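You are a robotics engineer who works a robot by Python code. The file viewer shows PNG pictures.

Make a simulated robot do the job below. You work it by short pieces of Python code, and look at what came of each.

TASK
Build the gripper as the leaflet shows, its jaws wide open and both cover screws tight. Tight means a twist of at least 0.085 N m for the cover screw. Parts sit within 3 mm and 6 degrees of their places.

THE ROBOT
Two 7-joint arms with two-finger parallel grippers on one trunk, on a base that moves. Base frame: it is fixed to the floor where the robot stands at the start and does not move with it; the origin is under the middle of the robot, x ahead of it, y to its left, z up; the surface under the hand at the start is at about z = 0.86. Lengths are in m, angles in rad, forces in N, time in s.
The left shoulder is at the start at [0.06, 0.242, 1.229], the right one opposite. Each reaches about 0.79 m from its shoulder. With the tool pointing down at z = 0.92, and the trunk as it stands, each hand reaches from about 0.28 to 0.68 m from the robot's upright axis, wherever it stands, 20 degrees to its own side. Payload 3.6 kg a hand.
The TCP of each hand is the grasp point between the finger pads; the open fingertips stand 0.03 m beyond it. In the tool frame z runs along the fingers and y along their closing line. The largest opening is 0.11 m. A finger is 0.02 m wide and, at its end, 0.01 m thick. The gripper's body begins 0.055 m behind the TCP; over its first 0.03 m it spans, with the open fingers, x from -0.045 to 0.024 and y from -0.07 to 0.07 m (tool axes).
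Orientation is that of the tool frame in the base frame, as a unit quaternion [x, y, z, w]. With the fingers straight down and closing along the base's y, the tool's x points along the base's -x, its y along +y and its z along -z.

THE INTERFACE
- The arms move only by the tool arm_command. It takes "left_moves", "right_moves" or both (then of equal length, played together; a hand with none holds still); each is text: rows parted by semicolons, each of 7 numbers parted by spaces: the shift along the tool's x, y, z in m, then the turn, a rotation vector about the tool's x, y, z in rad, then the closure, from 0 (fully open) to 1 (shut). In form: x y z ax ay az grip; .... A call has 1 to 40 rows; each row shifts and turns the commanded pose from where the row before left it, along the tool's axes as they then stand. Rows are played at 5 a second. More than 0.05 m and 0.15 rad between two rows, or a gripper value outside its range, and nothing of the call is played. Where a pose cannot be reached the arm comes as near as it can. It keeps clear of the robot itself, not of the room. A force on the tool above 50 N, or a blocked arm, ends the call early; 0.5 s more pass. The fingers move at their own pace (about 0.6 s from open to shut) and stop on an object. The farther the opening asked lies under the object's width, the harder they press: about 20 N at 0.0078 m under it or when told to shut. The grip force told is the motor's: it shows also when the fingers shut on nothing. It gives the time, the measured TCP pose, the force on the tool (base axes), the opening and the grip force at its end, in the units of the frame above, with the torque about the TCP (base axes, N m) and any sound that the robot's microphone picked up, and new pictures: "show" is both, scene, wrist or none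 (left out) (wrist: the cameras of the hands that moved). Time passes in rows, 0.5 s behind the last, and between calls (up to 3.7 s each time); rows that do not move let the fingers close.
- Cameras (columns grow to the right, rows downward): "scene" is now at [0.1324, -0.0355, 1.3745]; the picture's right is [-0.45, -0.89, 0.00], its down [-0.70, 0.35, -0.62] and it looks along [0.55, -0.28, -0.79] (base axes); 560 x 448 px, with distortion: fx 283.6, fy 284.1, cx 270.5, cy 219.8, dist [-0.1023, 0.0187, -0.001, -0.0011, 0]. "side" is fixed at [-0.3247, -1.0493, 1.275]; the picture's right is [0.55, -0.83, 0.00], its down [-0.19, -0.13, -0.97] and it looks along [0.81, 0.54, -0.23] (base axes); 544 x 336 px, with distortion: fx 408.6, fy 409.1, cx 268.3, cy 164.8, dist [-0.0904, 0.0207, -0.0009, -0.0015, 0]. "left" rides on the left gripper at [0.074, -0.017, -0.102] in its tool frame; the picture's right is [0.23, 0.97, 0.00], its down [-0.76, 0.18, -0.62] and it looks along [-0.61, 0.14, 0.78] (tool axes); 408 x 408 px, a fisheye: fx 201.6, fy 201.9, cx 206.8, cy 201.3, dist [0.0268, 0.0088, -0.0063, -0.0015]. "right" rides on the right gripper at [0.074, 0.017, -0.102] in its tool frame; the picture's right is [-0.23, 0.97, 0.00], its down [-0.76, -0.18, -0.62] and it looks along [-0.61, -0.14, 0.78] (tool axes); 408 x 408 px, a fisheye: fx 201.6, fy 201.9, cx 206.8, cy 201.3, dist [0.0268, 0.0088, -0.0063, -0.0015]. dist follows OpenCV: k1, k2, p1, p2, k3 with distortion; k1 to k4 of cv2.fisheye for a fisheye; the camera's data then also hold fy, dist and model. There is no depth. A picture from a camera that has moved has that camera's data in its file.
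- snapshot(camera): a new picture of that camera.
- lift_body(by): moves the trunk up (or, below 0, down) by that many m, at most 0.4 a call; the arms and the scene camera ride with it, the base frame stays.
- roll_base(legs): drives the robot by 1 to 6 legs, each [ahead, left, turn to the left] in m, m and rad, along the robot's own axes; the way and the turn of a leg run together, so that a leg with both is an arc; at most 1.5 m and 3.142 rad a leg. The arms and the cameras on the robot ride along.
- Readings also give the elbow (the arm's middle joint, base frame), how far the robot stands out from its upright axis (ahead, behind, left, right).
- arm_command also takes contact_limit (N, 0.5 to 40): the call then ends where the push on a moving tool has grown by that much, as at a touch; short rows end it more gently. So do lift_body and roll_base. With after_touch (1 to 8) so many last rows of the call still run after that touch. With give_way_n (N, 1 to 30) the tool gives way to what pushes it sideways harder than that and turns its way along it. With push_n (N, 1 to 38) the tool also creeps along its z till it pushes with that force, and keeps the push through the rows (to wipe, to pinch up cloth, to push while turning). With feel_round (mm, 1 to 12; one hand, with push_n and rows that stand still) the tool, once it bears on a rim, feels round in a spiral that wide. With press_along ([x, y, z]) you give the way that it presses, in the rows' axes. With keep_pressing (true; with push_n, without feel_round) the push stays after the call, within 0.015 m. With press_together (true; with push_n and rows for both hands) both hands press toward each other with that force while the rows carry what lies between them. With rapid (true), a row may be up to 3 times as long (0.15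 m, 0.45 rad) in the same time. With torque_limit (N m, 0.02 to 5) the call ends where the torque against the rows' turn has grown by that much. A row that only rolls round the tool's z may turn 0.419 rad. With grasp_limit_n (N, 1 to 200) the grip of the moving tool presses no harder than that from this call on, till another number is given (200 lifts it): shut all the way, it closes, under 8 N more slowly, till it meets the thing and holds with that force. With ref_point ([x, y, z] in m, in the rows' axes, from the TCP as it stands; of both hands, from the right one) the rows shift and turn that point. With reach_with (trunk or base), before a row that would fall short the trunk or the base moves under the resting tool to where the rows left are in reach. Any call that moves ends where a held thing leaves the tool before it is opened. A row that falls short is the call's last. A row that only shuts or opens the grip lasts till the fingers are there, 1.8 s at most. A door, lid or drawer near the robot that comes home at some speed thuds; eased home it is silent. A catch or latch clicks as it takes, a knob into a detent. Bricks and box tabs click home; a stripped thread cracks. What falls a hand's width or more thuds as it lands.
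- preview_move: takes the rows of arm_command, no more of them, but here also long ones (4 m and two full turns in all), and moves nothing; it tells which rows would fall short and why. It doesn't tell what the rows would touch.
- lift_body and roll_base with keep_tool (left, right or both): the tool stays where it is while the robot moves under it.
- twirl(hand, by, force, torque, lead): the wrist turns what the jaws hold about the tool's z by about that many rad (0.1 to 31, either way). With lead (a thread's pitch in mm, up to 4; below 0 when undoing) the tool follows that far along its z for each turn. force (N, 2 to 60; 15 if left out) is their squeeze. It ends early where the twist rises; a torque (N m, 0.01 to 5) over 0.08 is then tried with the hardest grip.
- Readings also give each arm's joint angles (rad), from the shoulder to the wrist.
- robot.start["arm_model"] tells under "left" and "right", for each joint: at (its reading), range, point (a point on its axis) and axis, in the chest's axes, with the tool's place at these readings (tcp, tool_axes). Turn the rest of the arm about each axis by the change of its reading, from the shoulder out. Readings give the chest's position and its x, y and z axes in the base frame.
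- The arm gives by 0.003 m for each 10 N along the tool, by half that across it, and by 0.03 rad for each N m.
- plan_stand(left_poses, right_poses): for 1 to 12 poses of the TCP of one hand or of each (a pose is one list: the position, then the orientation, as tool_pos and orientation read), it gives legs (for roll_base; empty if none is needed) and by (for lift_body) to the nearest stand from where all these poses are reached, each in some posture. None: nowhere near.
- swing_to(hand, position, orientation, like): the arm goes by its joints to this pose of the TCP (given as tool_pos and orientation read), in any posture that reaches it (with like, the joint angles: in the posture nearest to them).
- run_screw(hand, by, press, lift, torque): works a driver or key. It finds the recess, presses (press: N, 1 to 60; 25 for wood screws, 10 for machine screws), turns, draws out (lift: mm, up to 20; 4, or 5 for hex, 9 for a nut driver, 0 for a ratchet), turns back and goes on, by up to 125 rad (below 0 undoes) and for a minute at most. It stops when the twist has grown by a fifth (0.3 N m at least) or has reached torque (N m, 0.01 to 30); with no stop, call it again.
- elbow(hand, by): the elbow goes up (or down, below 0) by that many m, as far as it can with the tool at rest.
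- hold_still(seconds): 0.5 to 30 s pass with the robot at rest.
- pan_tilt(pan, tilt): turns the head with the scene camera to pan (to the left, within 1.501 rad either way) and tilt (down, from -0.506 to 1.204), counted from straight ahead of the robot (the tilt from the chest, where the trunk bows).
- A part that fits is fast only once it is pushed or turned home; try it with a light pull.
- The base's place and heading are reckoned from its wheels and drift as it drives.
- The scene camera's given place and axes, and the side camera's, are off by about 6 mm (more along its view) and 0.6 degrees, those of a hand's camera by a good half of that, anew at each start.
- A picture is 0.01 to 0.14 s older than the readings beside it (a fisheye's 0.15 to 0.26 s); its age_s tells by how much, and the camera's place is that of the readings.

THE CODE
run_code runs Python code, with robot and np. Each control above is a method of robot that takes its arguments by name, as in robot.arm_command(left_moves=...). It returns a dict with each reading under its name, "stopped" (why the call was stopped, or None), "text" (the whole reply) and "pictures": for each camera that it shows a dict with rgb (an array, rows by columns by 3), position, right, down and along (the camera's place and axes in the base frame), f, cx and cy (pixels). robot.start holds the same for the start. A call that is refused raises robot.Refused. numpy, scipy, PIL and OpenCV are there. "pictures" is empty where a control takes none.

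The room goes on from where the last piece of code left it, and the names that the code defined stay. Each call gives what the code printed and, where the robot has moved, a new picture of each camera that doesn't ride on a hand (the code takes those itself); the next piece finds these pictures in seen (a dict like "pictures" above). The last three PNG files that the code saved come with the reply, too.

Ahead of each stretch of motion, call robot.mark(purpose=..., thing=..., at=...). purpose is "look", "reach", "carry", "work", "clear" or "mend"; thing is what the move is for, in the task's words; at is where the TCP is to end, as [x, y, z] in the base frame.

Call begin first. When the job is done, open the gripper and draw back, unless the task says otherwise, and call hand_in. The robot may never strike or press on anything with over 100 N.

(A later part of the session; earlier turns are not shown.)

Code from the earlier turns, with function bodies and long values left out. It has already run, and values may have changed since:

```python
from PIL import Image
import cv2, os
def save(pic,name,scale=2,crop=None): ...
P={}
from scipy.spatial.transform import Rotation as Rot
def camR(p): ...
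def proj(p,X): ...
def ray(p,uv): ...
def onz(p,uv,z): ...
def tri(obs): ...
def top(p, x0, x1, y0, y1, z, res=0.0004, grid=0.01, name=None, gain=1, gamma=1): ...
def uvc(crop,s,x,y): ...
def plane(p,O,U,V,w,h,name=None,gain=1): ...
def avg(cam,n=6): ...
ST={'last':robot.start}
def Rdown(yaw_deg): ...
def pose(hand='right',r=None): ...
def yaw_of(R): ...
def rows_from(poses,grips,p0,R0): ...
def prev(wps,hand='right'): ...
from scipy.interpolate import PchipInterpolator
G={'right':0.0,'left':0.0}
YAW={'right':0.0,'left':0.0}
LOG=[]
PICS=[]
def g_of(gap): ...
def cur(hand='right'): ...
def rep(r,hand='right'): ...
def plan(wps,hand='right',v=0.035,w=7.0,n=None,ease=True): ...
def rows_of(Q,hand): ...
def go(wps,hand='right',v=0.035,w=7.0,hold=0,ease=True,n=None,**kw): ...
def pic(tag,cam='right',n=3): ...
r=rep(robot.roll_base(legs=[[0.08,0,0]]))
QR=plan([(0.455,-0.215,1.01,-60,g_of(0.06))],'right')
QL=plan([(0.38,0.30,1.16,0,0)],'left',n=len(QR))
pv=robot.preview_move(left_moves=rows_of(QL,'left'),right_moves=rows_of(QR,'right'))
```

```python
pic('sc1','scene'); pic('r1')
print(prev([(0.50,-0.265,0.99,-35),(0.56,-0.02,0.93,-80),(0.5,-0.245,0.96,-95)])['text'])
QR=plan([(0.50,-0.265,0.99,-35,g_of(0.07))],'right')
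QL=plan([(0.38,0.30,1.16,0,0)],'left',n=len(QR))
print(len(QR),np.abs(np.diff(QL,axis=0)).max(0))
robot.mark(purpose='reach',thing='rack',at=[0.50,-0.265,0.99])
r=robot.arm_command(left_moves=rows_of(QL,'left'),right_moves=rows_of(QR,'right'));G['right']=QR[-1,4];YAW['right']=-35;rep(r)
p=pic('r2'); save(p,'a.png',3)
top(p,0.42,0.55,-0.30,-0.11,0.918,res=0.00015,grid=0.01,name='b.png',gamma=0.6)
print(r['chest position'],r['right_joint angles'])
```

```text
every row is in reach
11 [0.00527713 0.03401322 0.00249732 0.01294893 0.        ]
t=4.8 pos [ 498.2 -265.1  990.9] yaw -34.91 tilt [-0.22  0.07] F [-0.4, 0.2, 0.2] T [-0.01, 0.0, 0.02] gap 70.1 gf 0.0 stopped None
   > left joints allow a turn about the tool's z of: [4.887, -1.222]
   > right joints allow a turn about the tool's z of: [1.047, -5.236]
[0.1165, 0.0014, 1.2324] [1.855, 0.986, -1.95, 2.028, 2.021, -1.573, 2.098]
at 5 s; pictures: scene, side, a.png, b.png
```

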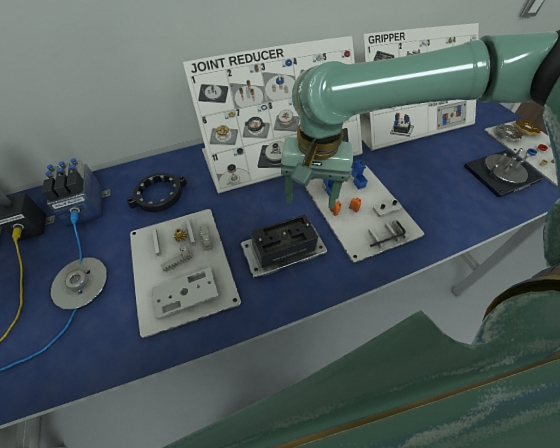

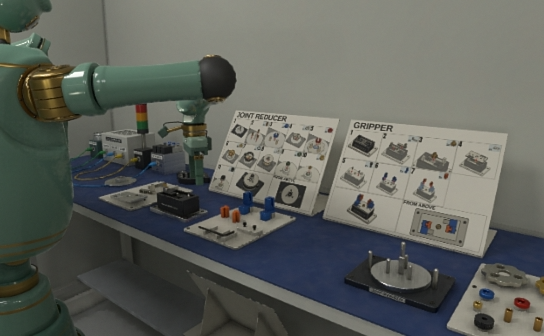

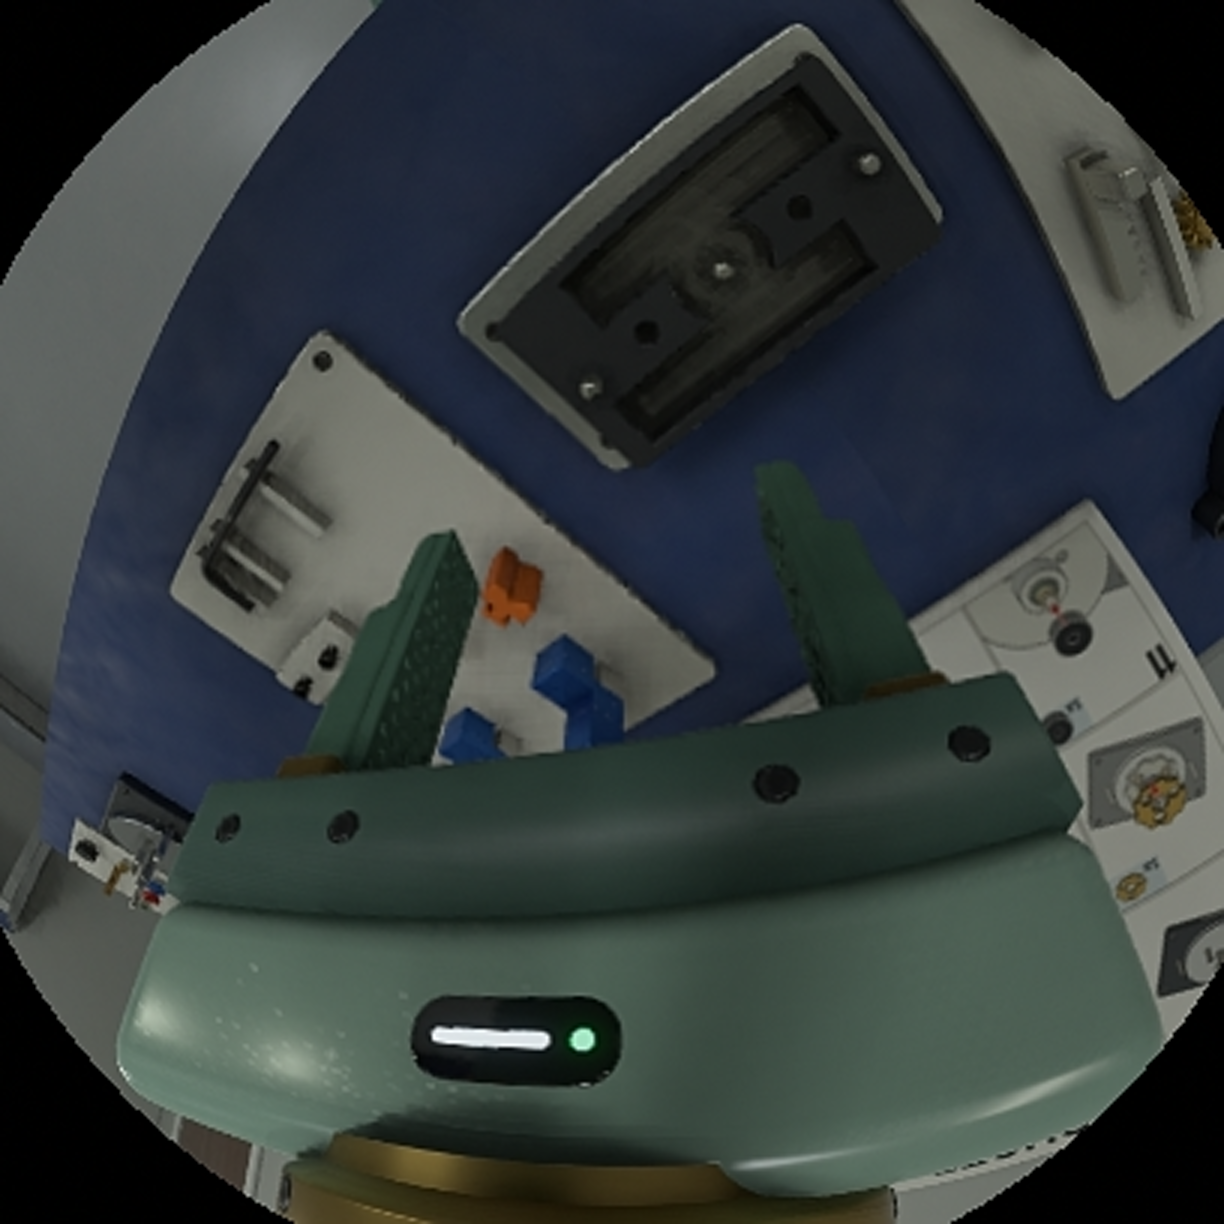

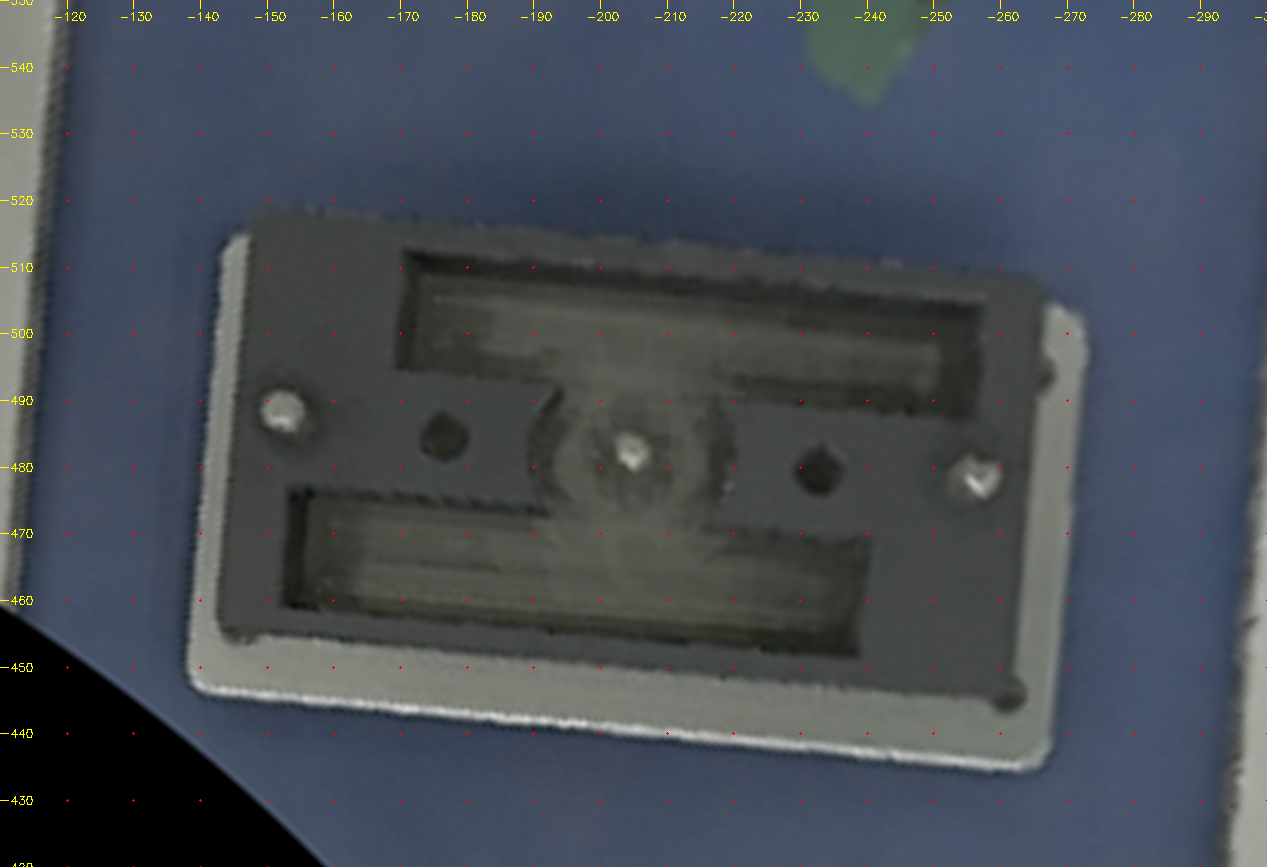

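```python
pic('sc2','scene')
robot.mark(purpose='reach',thing='rack',at=[0.552,-0.012,0.965])
go([(0.53,-0.13,0.99,-60,g_of(0.06)),(0.552,-0.012,0.965,-80,g_of(0.05))])
p=pic('r3'); save(p,'a.png',3)
top(p,0.50,0.66,-0.09,0.07,0.882,res=0.00015,grid=0.01,name='b.png',gamma=0.8)
top(P['sc2'],0.42,0.68,-0.10,0.10,0.882,res=0.00025,grid=0.01,name='c.png')
```

```text
t=7.6 pos [554.4 -12.9 963.9] yaw -80.02 tilt [ 0.25 -0.06] F [-0.4, 0.4, 0.7] T [0.02, 0.0, 0.01] gap 50.2 gf 0.1 stopped None
   > right joints allow a turn about the tool's z of: [0.349, -6.283]
at 8 s; pictures: scene, side, a.png, b.png, c.png
```

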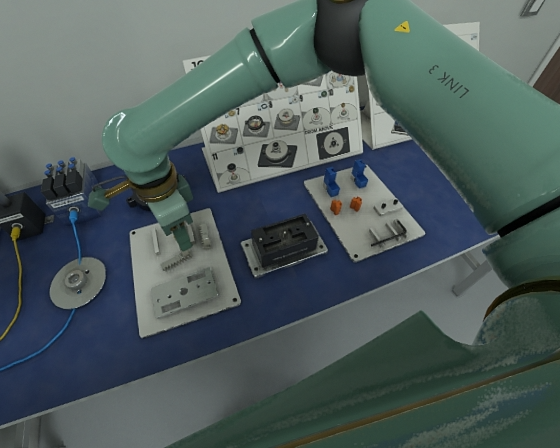

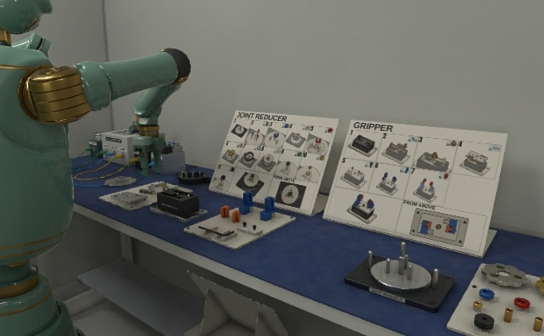

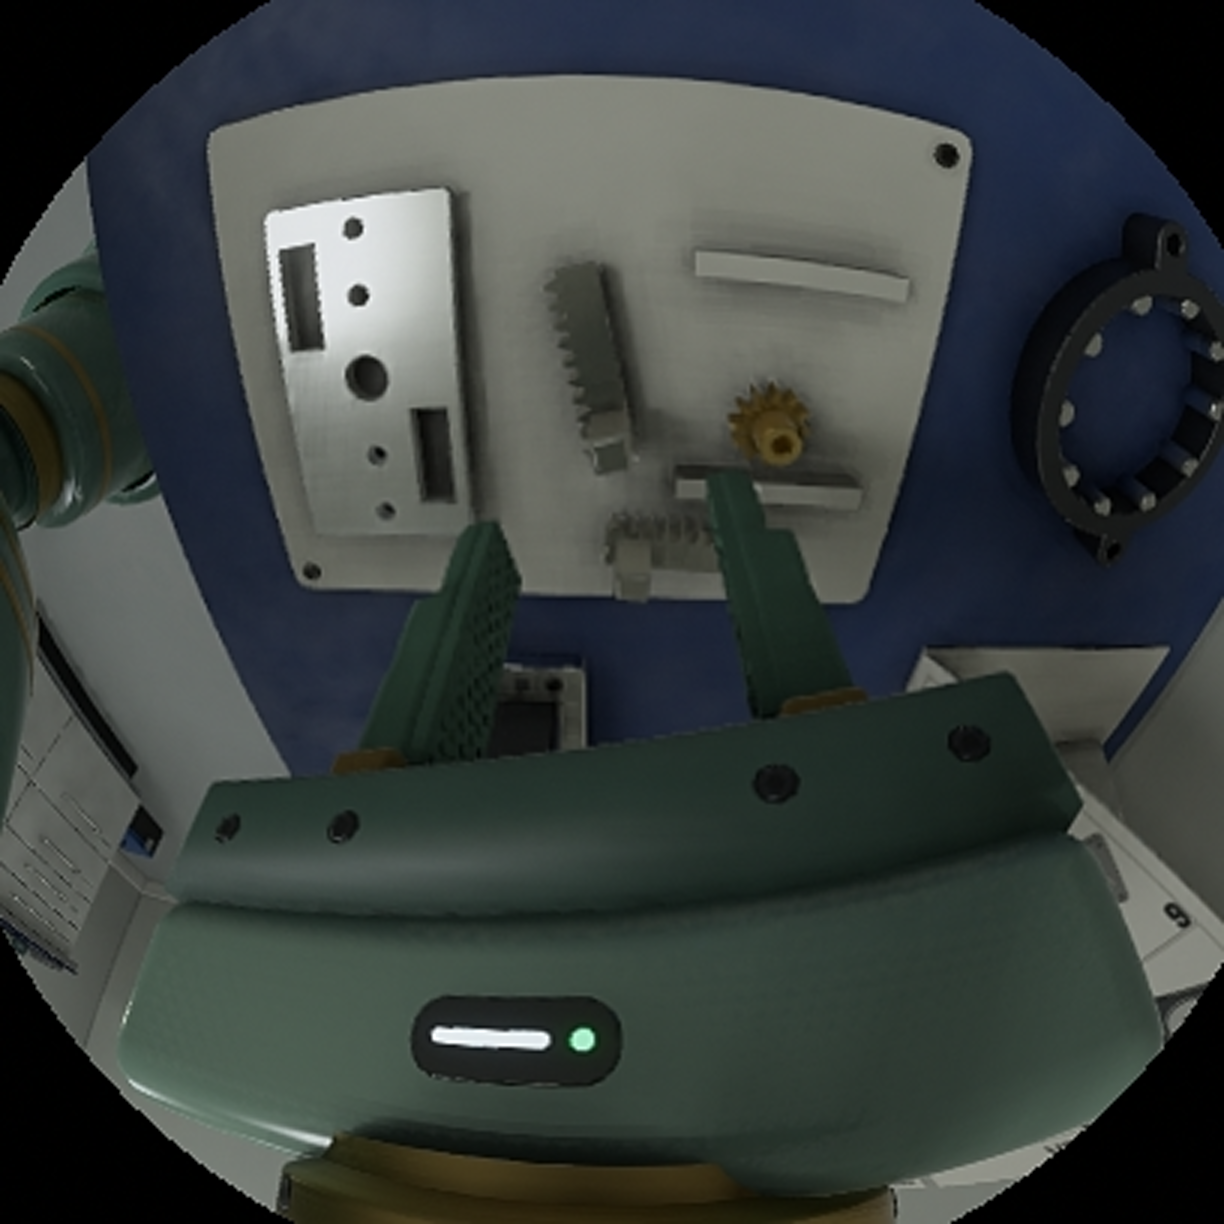

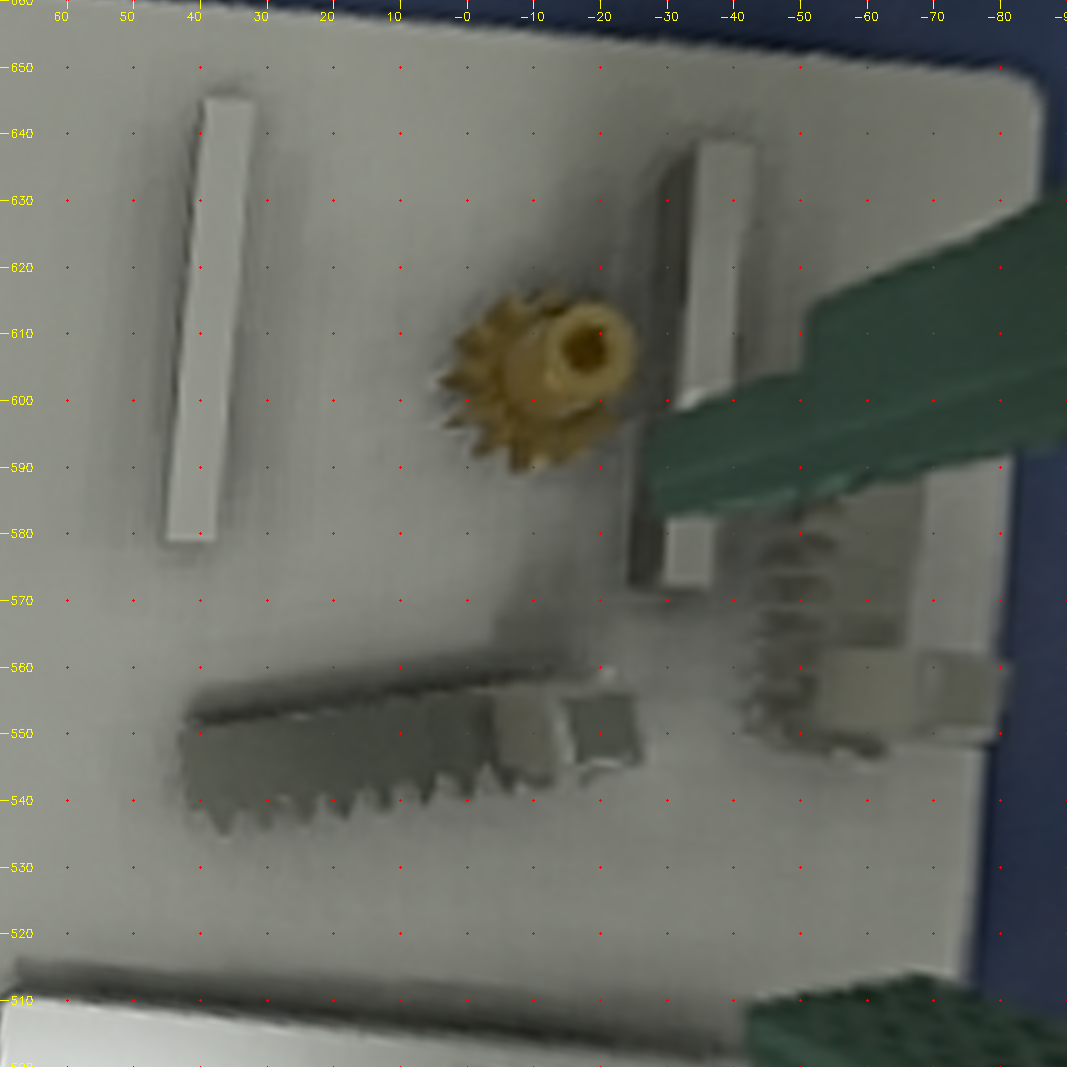

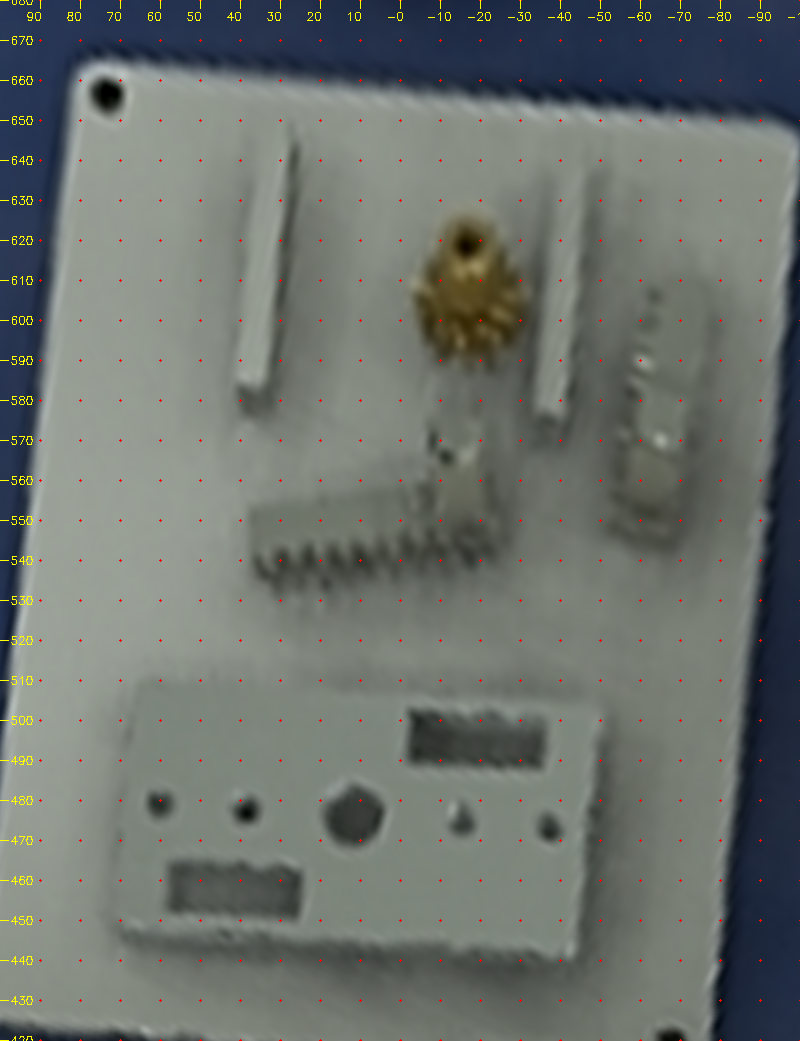

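```python
def tool_cam(p):
    # camera pose in tool frame
    R=p['tR'].as_matrix(); return R.T@(p['position']-p['tp']), camR(p)@R
for t in ['r0','r1','r2','r3']:
    a,b=tool_cam(P[t]); print(t,np.round(a*1000,2),np.round(b,4).tolist())
def zoom(p,crop,s,name=None,pts=None,lines=None,gamma=1,gain=1,ticks=10):
    x0,y0,x1,y1=crop
    src=255*np.clip(p['rgb'].astype(np.float32)/255*gain,0,1)**gamma
    u,v=np.meshgrid(x0+np.arange(int((x1-x0)*s))/s,y0+np.arange(int((y1-y0)*s))/s)
    im=np.clip(cv2.remap(src,u.astype(np.float32),v.astype(np.float32),cv2.INTER_CUBIC),0,255).astype(np.uint8).copy()
    if ticks:
        for x in range(int(np.ceil(x0/ticks)*ticks),int(x1),ticks):
            c=int((x-x0)*s); cv2.line(im,(c,0),(c,6),(255,255,0),1); cv2.putText(im,str(x),(c-12,18),0,0.4,(255,255,0),1)
        for y in range(int(np.ceil(y0/ticks)*ticks),int(y1),ticks):
            c=int((y-y0)*s); cv2.line(im,(0,c),(6,c),(255,255,0),1); cv2.putText(im,str(y),(8,c+4),0,0.4,(255,255,0),1)
    T=lambda uv:tuple(np.round((np.array(uv)-[x0,y0])*s*16).astype(int).tolist())
    for uv in (pts if pts is not None else []): cv2.circle(im,T(uv),32,(255,0,0),-1,cv2.LINE_AA,4)
    for L in (lines or []):
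        col=(255,0,0)
        if isinstance(L,tuple): L,col=L
        for a,b in zip(L[:-1],L[1:]): cv2.line(im,T(a),T(b),col,1,cv2.LINE_AA,4)
    if name: Image.fromarray(im).save(name)
    return im
def dens(pts,n=8,close=False):
    pts=np.array(pts,float)
    if close: pts=np.vstack([pts,pts[:1]])
    return np.vstack([np.linspace(a,b,n) for a,b in zip(pts[:-1],pts[1:])])
def finger_lines(p):
    L=[];g=p['gap']/2
    for s in(-1,1):
        for poly in ([(0.01,s*g,-0.03),(0.01,s*g,0.03),(-0.01,s*g,0.03),(-0.01,s*g,-0.03)],[(0.01,s*g,0.03),(0.01,s*(g+.01),0.03),(0.01,s*(g+.01),0.005)]):
            L.append(proj(p,p['tp']+p['tR'].apply(dens(poly))))
    return L
zoom(P['r3'],(105,140,305,270),7,'a.png',lines=finger_lines(P['r3']),gamma=0.7)
zoom(P['r1'],(70,130,360,280),5,'b.png',lines=finger_lines(P['r1']),gamma=0.7)
save(P['r1'],'c.png',3)
```

```text
r0 [  73.33   16.15 -100.1 ] [[-0.226, 0.9741, 0.0006], [-0.7627, -0.1766, -0.6222], [-0.606, -0.1411, 0.7829]]
r1 [  72.94   17.35 -100.65] [[-0.2274, 0.9738, -0.0003], [-0.7616, -0.178, -0.6232], [-0.6069, -0.1415, 0.7821]]
r2 [  74.7    17.77 -101.94] [[-0.2295, 0.9733, -0.0019], [-0.76, -0.1805, -0.6243], [-0.608, -0.1418, 0.7812]]
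r3 [  73.9    17.41 -100.66] [[-0.2265, 0.974, 0.001], [-0.7623, -0.1766, -0.6226], [-0.6063, -0.1417, 0.7825]]
at 8 s; pictures: a.png, b.png, c.png
```

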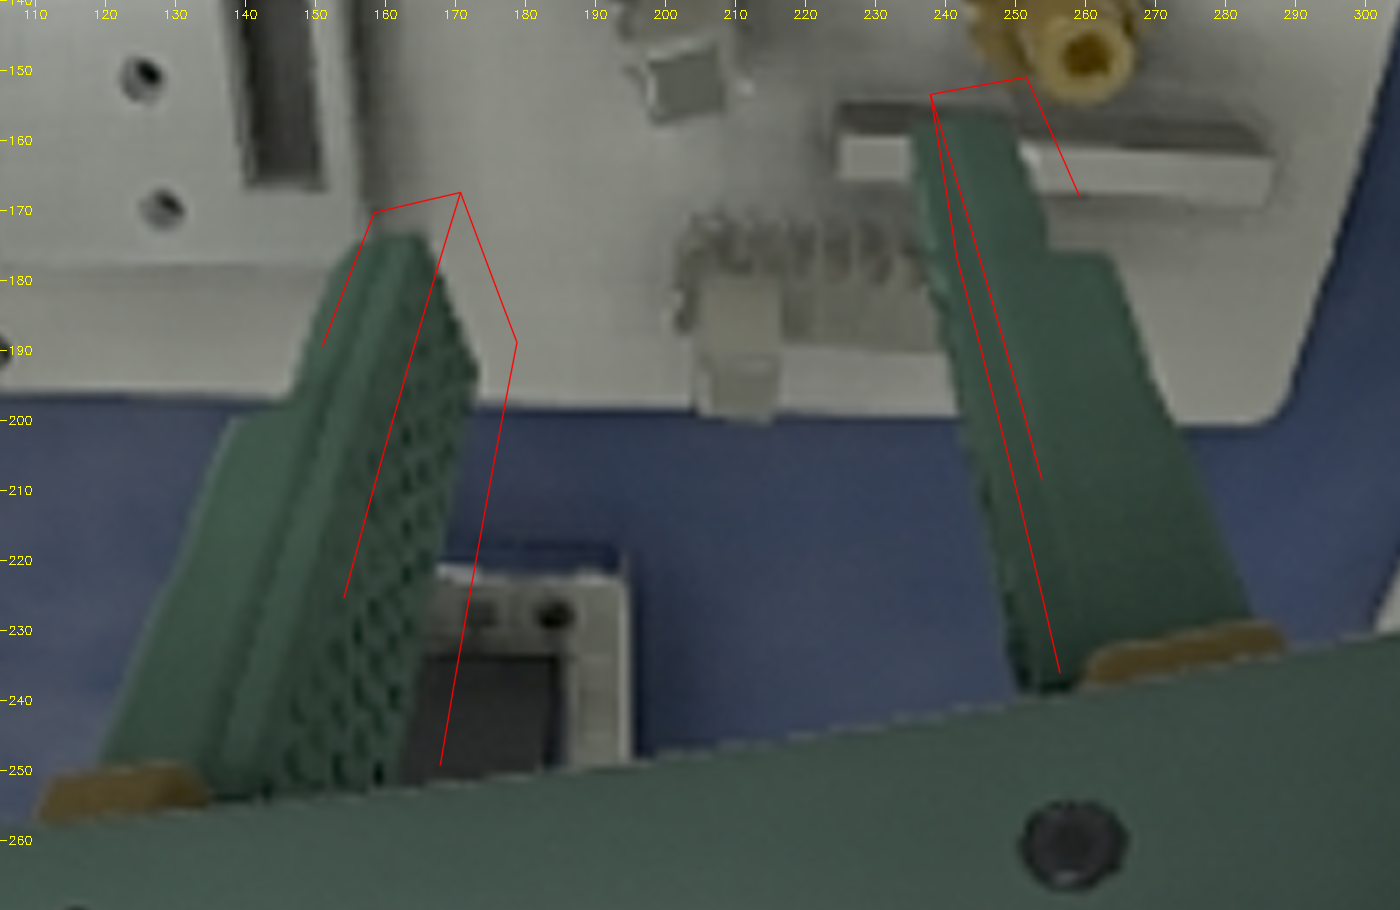

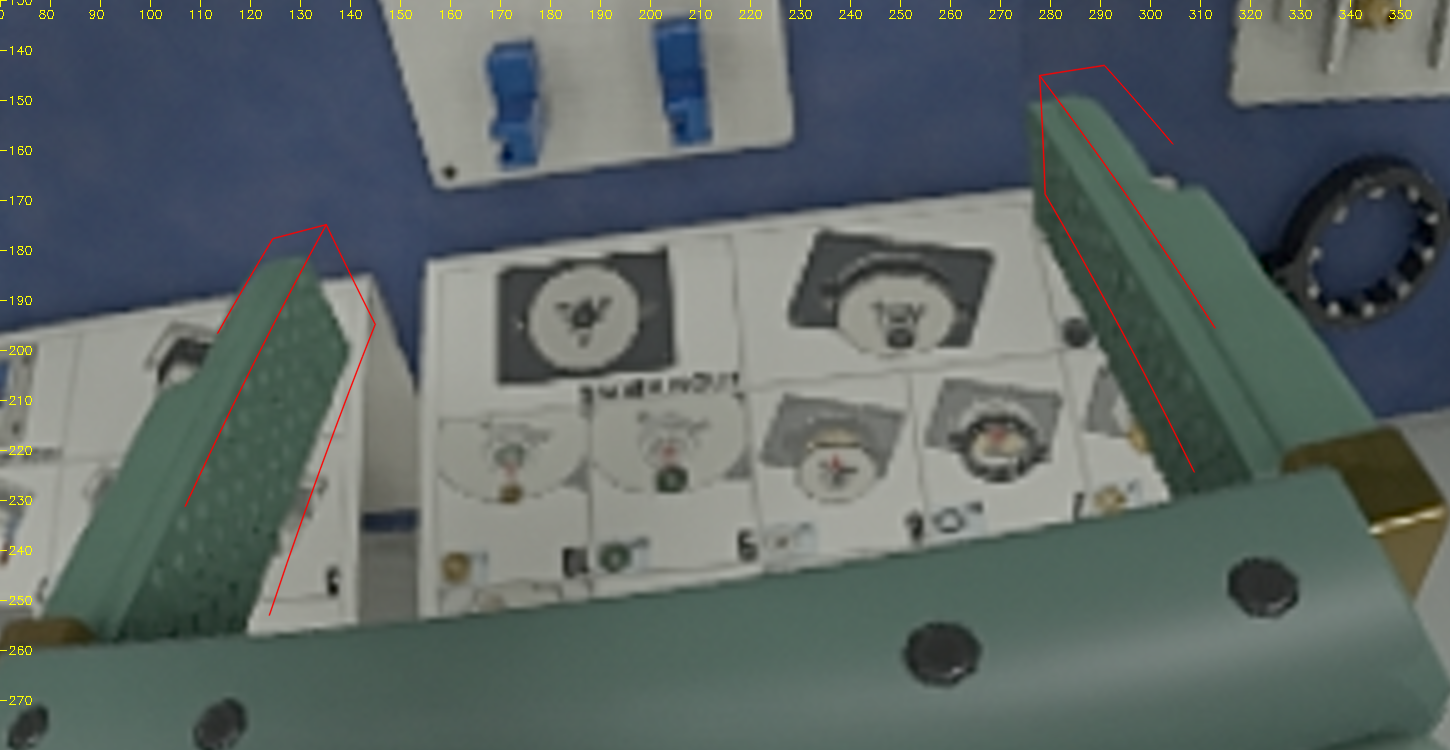

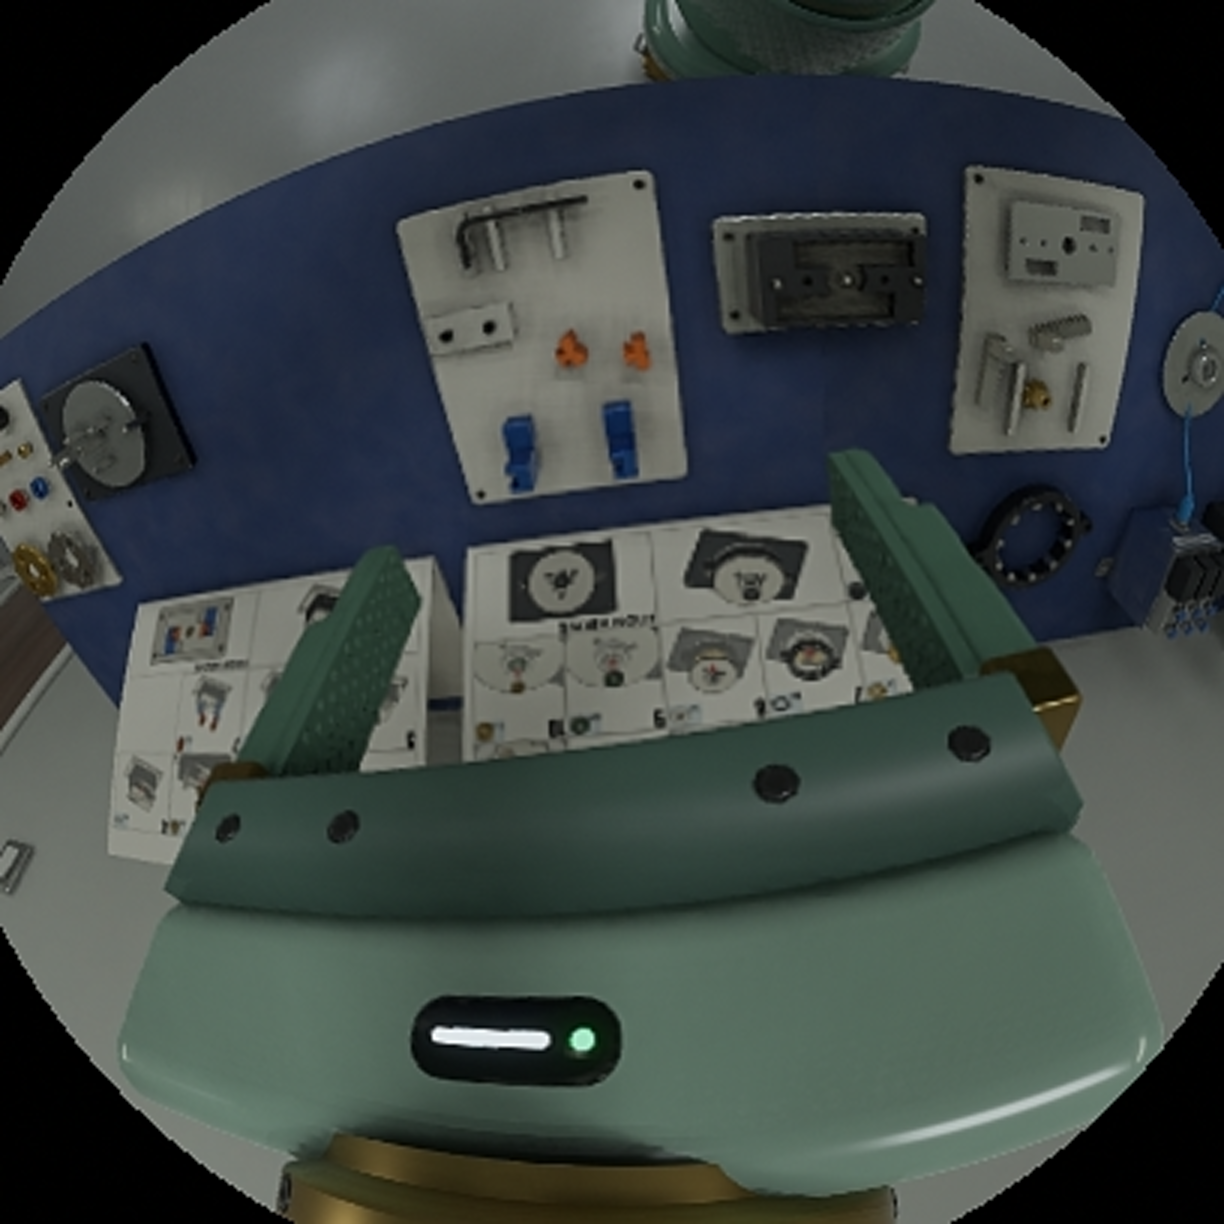

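```python
CT=np.array([0.074,0.017,-0.102])
al=-CT/np.linalg.norm(CT); ri=np.cross([0,0,1.],al); ri/=np.linalg.norm(ri); 
if ri[1]<0: ri=-ri
dn=np.cross(al,ri); print(ri,dn,al)
CR=Rot.from_matrix(np.array([tool_cam(P[t])[1] for t in ['r0','r1','r2','r3']])).mean().as_matrix()
def tcp_from_cam(p,CT=CT,CR=CR):
    R=camR(p).T@CR
    return p['position']-R@CT, Rot.from_matrix(R)
for t in ['r0','r1','r2','r3']:
    a,R=tcp_from_cam(P[t]); print(t,'cam',np.round(a*1000,2),round(yaw_of(R),2),np.round(np.degrees(R.apply([0,0,1])[:2]),2),'read',np.round(P[t]['tp']*1000,2),round(yaw_of(P[t]['tR']),2),np.round(np.degrees(P[t]['tR'].apply([0,0,1])[:2]),2))
for (a,b,tg,yw) in [('r1','r2',(0.5,-0.265,0.99),-35),('r2','r3',(0.552,-0.012,0.965),-80)]:
    d=P[a]['tR'].inv().apply(np.array(tg)-P[a]['tp']); dR=P[a]['tR'].inv()*Rdown(yw)
    pa,Ra=tcp_from_cam(P[a]); pb,Rb=tcp_from_cam(P[b])
    print('cam-based err',np.round((pb-(pa+Ra.apply(d)))*1000,2),np.round(np.degrees((Rb*(Ra*dR).inv()).as_rotvec()),2))
for i in range(3):
    r=robot.snapshot(camera='right'); print(r['pictures']['right']['position'],[k for k in r.keys()][:8], r.get('right_tool_pos'))
```

```text
[-0.22389751  0.97461269 -0.        ] [-0.78179098 -0.17960063 -0.59711513] [-0.58195599 -0.13369259  0.80215555]
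r0 cam [ 401.46 -356.8  1229.51] -0.04 [-0.07 -0.03] read [ 400.9 -356.  1231.5] -0.11 [0. 0.]
r1 cam [ 478.38 -356.84 1228.66] -0.12 [-0.11  0.  ] read [ 477.3 -357.2 1230. ] -0.11 [-0.11  0.  ]
r2 cam [ 498.18 -264.18  990.96] -35.04 [-0.08  0.07] read [ 498.2 -265.1  990.9] -34.91 [-0.22  0.07]
r3 cam [554.78 -12.87 962.52] -79.97 [ 0.19 -0.02] read [554.4 -12.9 963.9] -80.02 [ 0.25 -0.06]
cam-based err [-2.94  0.44  2.29] [ 0.07  0.09 -0.04]
cam-based err [ 2.18 -1.67 -2.67] [-0.02 -0.05  0.16]
[0.5583 0.063  1.0645] ['stopped', 'text', 'taken', 'pictures'] None
[0.5583 0.063  1.0645] ['stopped', 'text', 'taken', 'pictures'] None
[0.5583 0.063  1.0645] ['stopped', 'text', 'taken', 'pictures'] None
at 8 s; pictures: none, as the robot has not moved
```

```python
r=rep(robot.hold_still(seconds=0.5))
print(robot.snapshot(camera='right')['pictures']['right']['position'],P['r3']['position'])
print(robot.snapshot(camera='right')['text'])
print(r['right_joint angles'],r['chest position'],r['chest axes'])
def blob(p,uv,rad=5,dark=True):
    g=p['rgb'].astype(float).mean(2)
    if not dark: g=255-g
    c=np.array(uv,float)
    for _ in range(4):
        x0,y0=int(round(c[0])),int(round(c[1])); R=int(np.ceil(rad))+2
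        ys,xs=np.mgrid[y0-R:y0+R+1,x0-R:x0+R+1]; w=g[ys,xs]; d=np.hypot(xs-c[0],ys-c[1])
        ring=np.median(w[(d>rad-0.5)&(d<rad+1)]); lo=w[d<rad].min()
        m=np.clip((ring-w)/(ring-lo+1e-6),0,1); m=np.clip((m-0.2)/0.5,0,1)*(d<rad)
        c=np.array([(m*xs).sum(),(m*ys).sum()])/m.sum()
    return c
k=lambda x,y:(x/3-1/3,y/3-1/3)
OBS={} # name -> list of (tag,uv)
def add(name,tag,uv,rad=None,dark=True):
    c=blob(P[tag],uv,rad,dark) if rad else np.array(uv,float)
    OBS.setdefault(name,{})[tag]=c; return c
for a in [('tL1','r1',k(979,178),3),('tL2','r1',k(1103,439),3),('tR1','r1',k(639,184),3.5),('tR2','r1',k(481,494),3),('pl1','r1',k(728,237),3),('pl2','r1',k(735,315),3),
          ('sR','r1',k(807,281),2.5),('sL','r1',k(885,279),2.5),('cv0','r1',k(1069,244),4),
          ('tR1','r2',k(322,360),5.5),('sR','r2',k(646,331),6),('sL','r2',k(799,207),6),
          ('tL1','r3',k(311,571),4.5),('tL2','r3',k(946,154),6.5),('cv0','r3',k(367,378),10),('pl4','r3',k(553,685),4)]:
    print(a[:2],np.round(np.array(a[2]),1),np.round(add(*a),2))
zoom(P['r3'],(170,75,280,205),9,'a.png',gamma=0.8)
zoom(P['r2'],(340,40,408,125),12,'b.png',gamma=0.8)
zoom(P['sc2'],(150,215,225,285),14,'c.png',gamma=1.3)
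```

```text
t=8.1 pos [554.4 -13.  963.9] yaw -80.02 tilt [ 0.25 -0.06] F [0.0, 0.3, -0.8] T [-0.01, -0.04, -0.01] gap 50.2 gf 0.1 stopped None
[0.5582 0.063  1.0645] [0.5583 0.063  1.0645]
taken
[1.904, 0.105, -2.112, 1.492, 2.215, -1.281, 3.007] [0.1169, -0.0002, 1.229] [[0.9936, -0.0024, -0.1127], [0.0024, 1.0, -0.0002], [0.1127, -0.0001, 0.9936]]
('tL1', 'r1') [326.  59.] [325.78  59.1 ]
('tL2', 'r1') [367.3 146. ] [368.81 147.02]
('tR1', 'r1') [212.7  61. ] [212.57  61.01]
('tR2', 'r1') [160.  164.3] [159.87 164.45]
('pl1', 'r1') [242.3  78.7] [242.53  78.56]
('pl2', 'r1') [244.7 104.7] [244.62 104.63]
('sR', 'r1') [268.7  93.3] [268.78  93.25]
('sL', 'r1') [294.7  92.7] [294.46  92.88]
('cv0', 'r1') [356.  81.] [355.75  81.33]
('tR1', 'r2') [107.  119.7] [107.1  119.94]
('sR', 'r2') [215. 110.] [215.11 110.23]
('sL', 'r2') [266.   68.7] [266.12  68.83]
('tL1', 'r3') [103.3 190. ] [103.51 190.12]
('tL2', 'r3') [315.  51.] [315.12  51.41]
('cv0', 'r3') [122.  125.7] [121.85 125.68]
('pl4', 'r3') [184. 228.] [183.96 228.58]
at 8 s; pictures: scene, side, a.png, b.png, c.png
```

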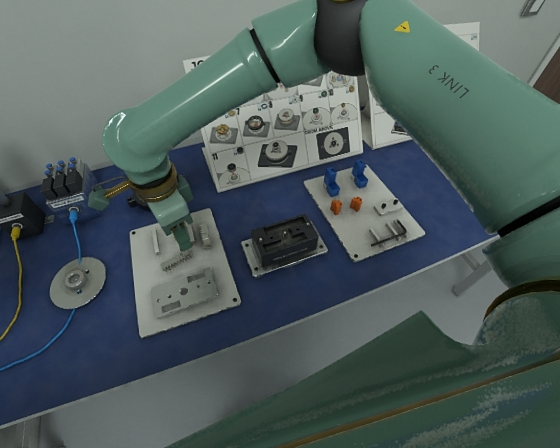

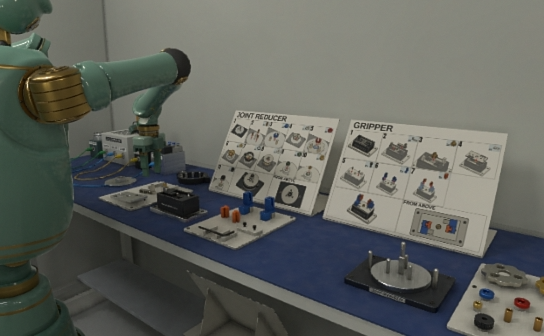

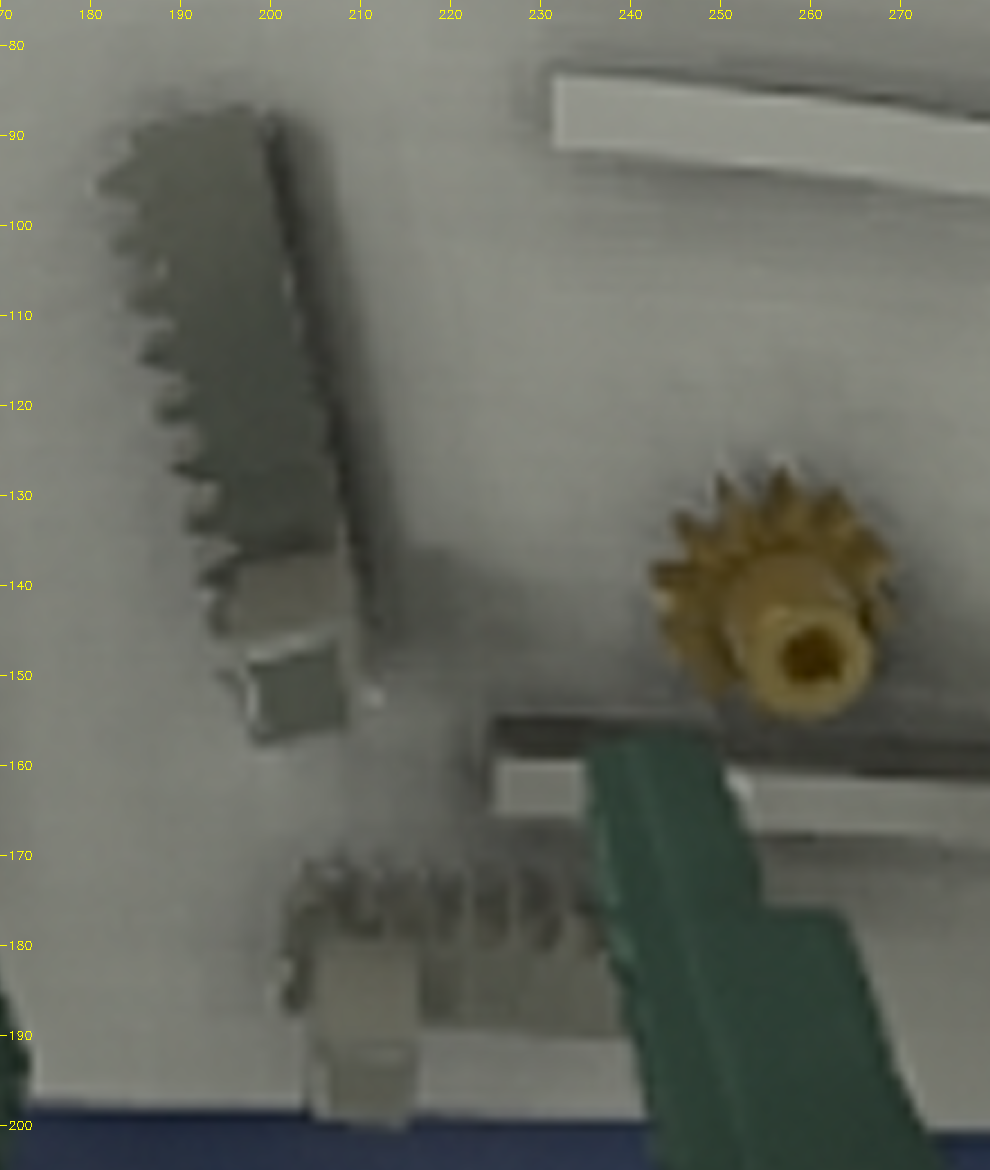

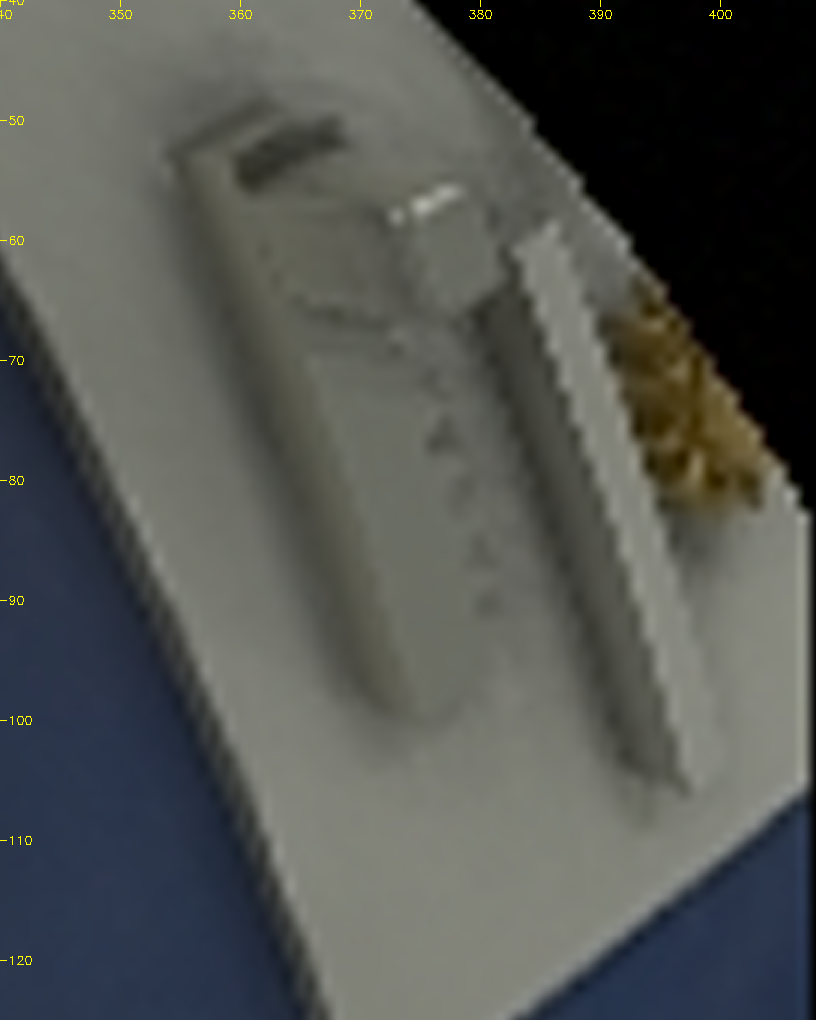

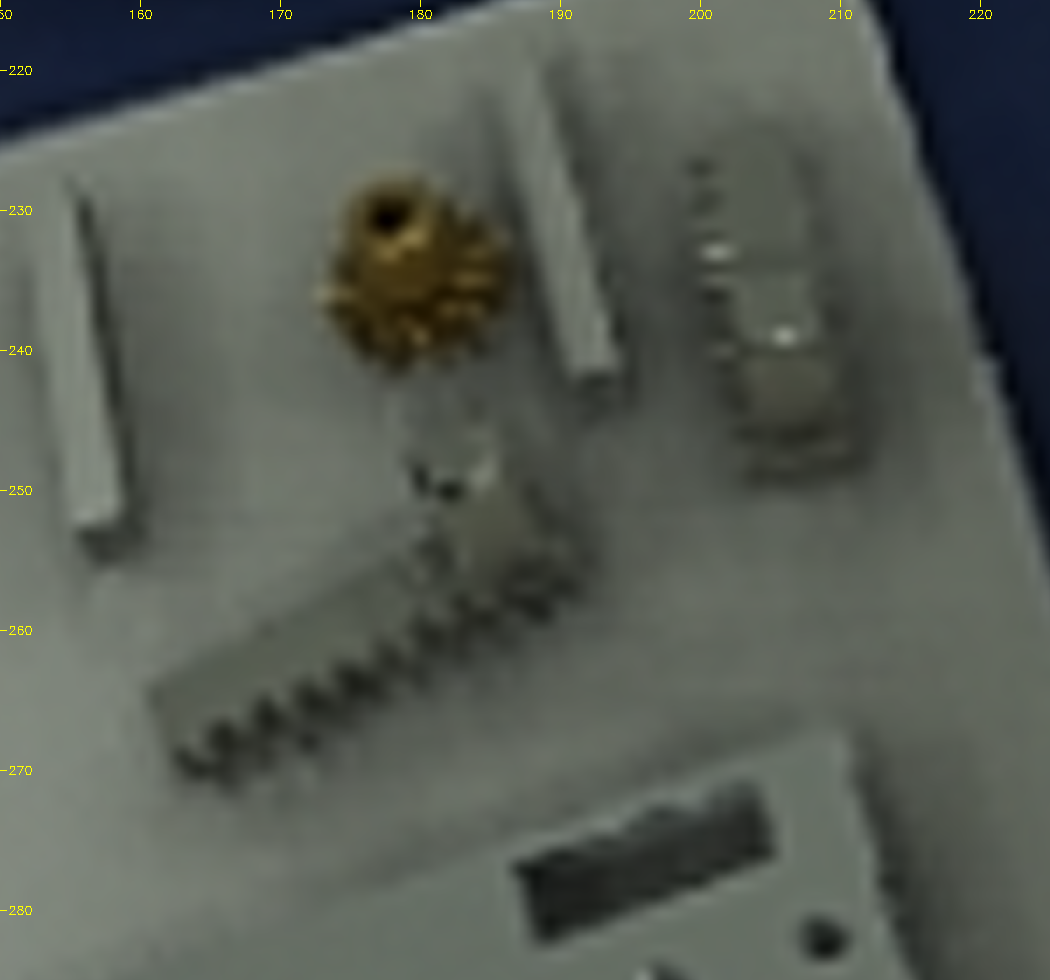

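```python
zoom(P['sc2'],(130,200,340,340),7,'a.png',gamma=0.8)
zoom(P['r2'],(115,140,305,270),7,'b.png',gamma=0.7)
zoom(P['r1'],(230,45,390,160),9,'c.png',gamma=0.8)
```

```text
at 8 s; pictures: a.png, b.png, c.png
```

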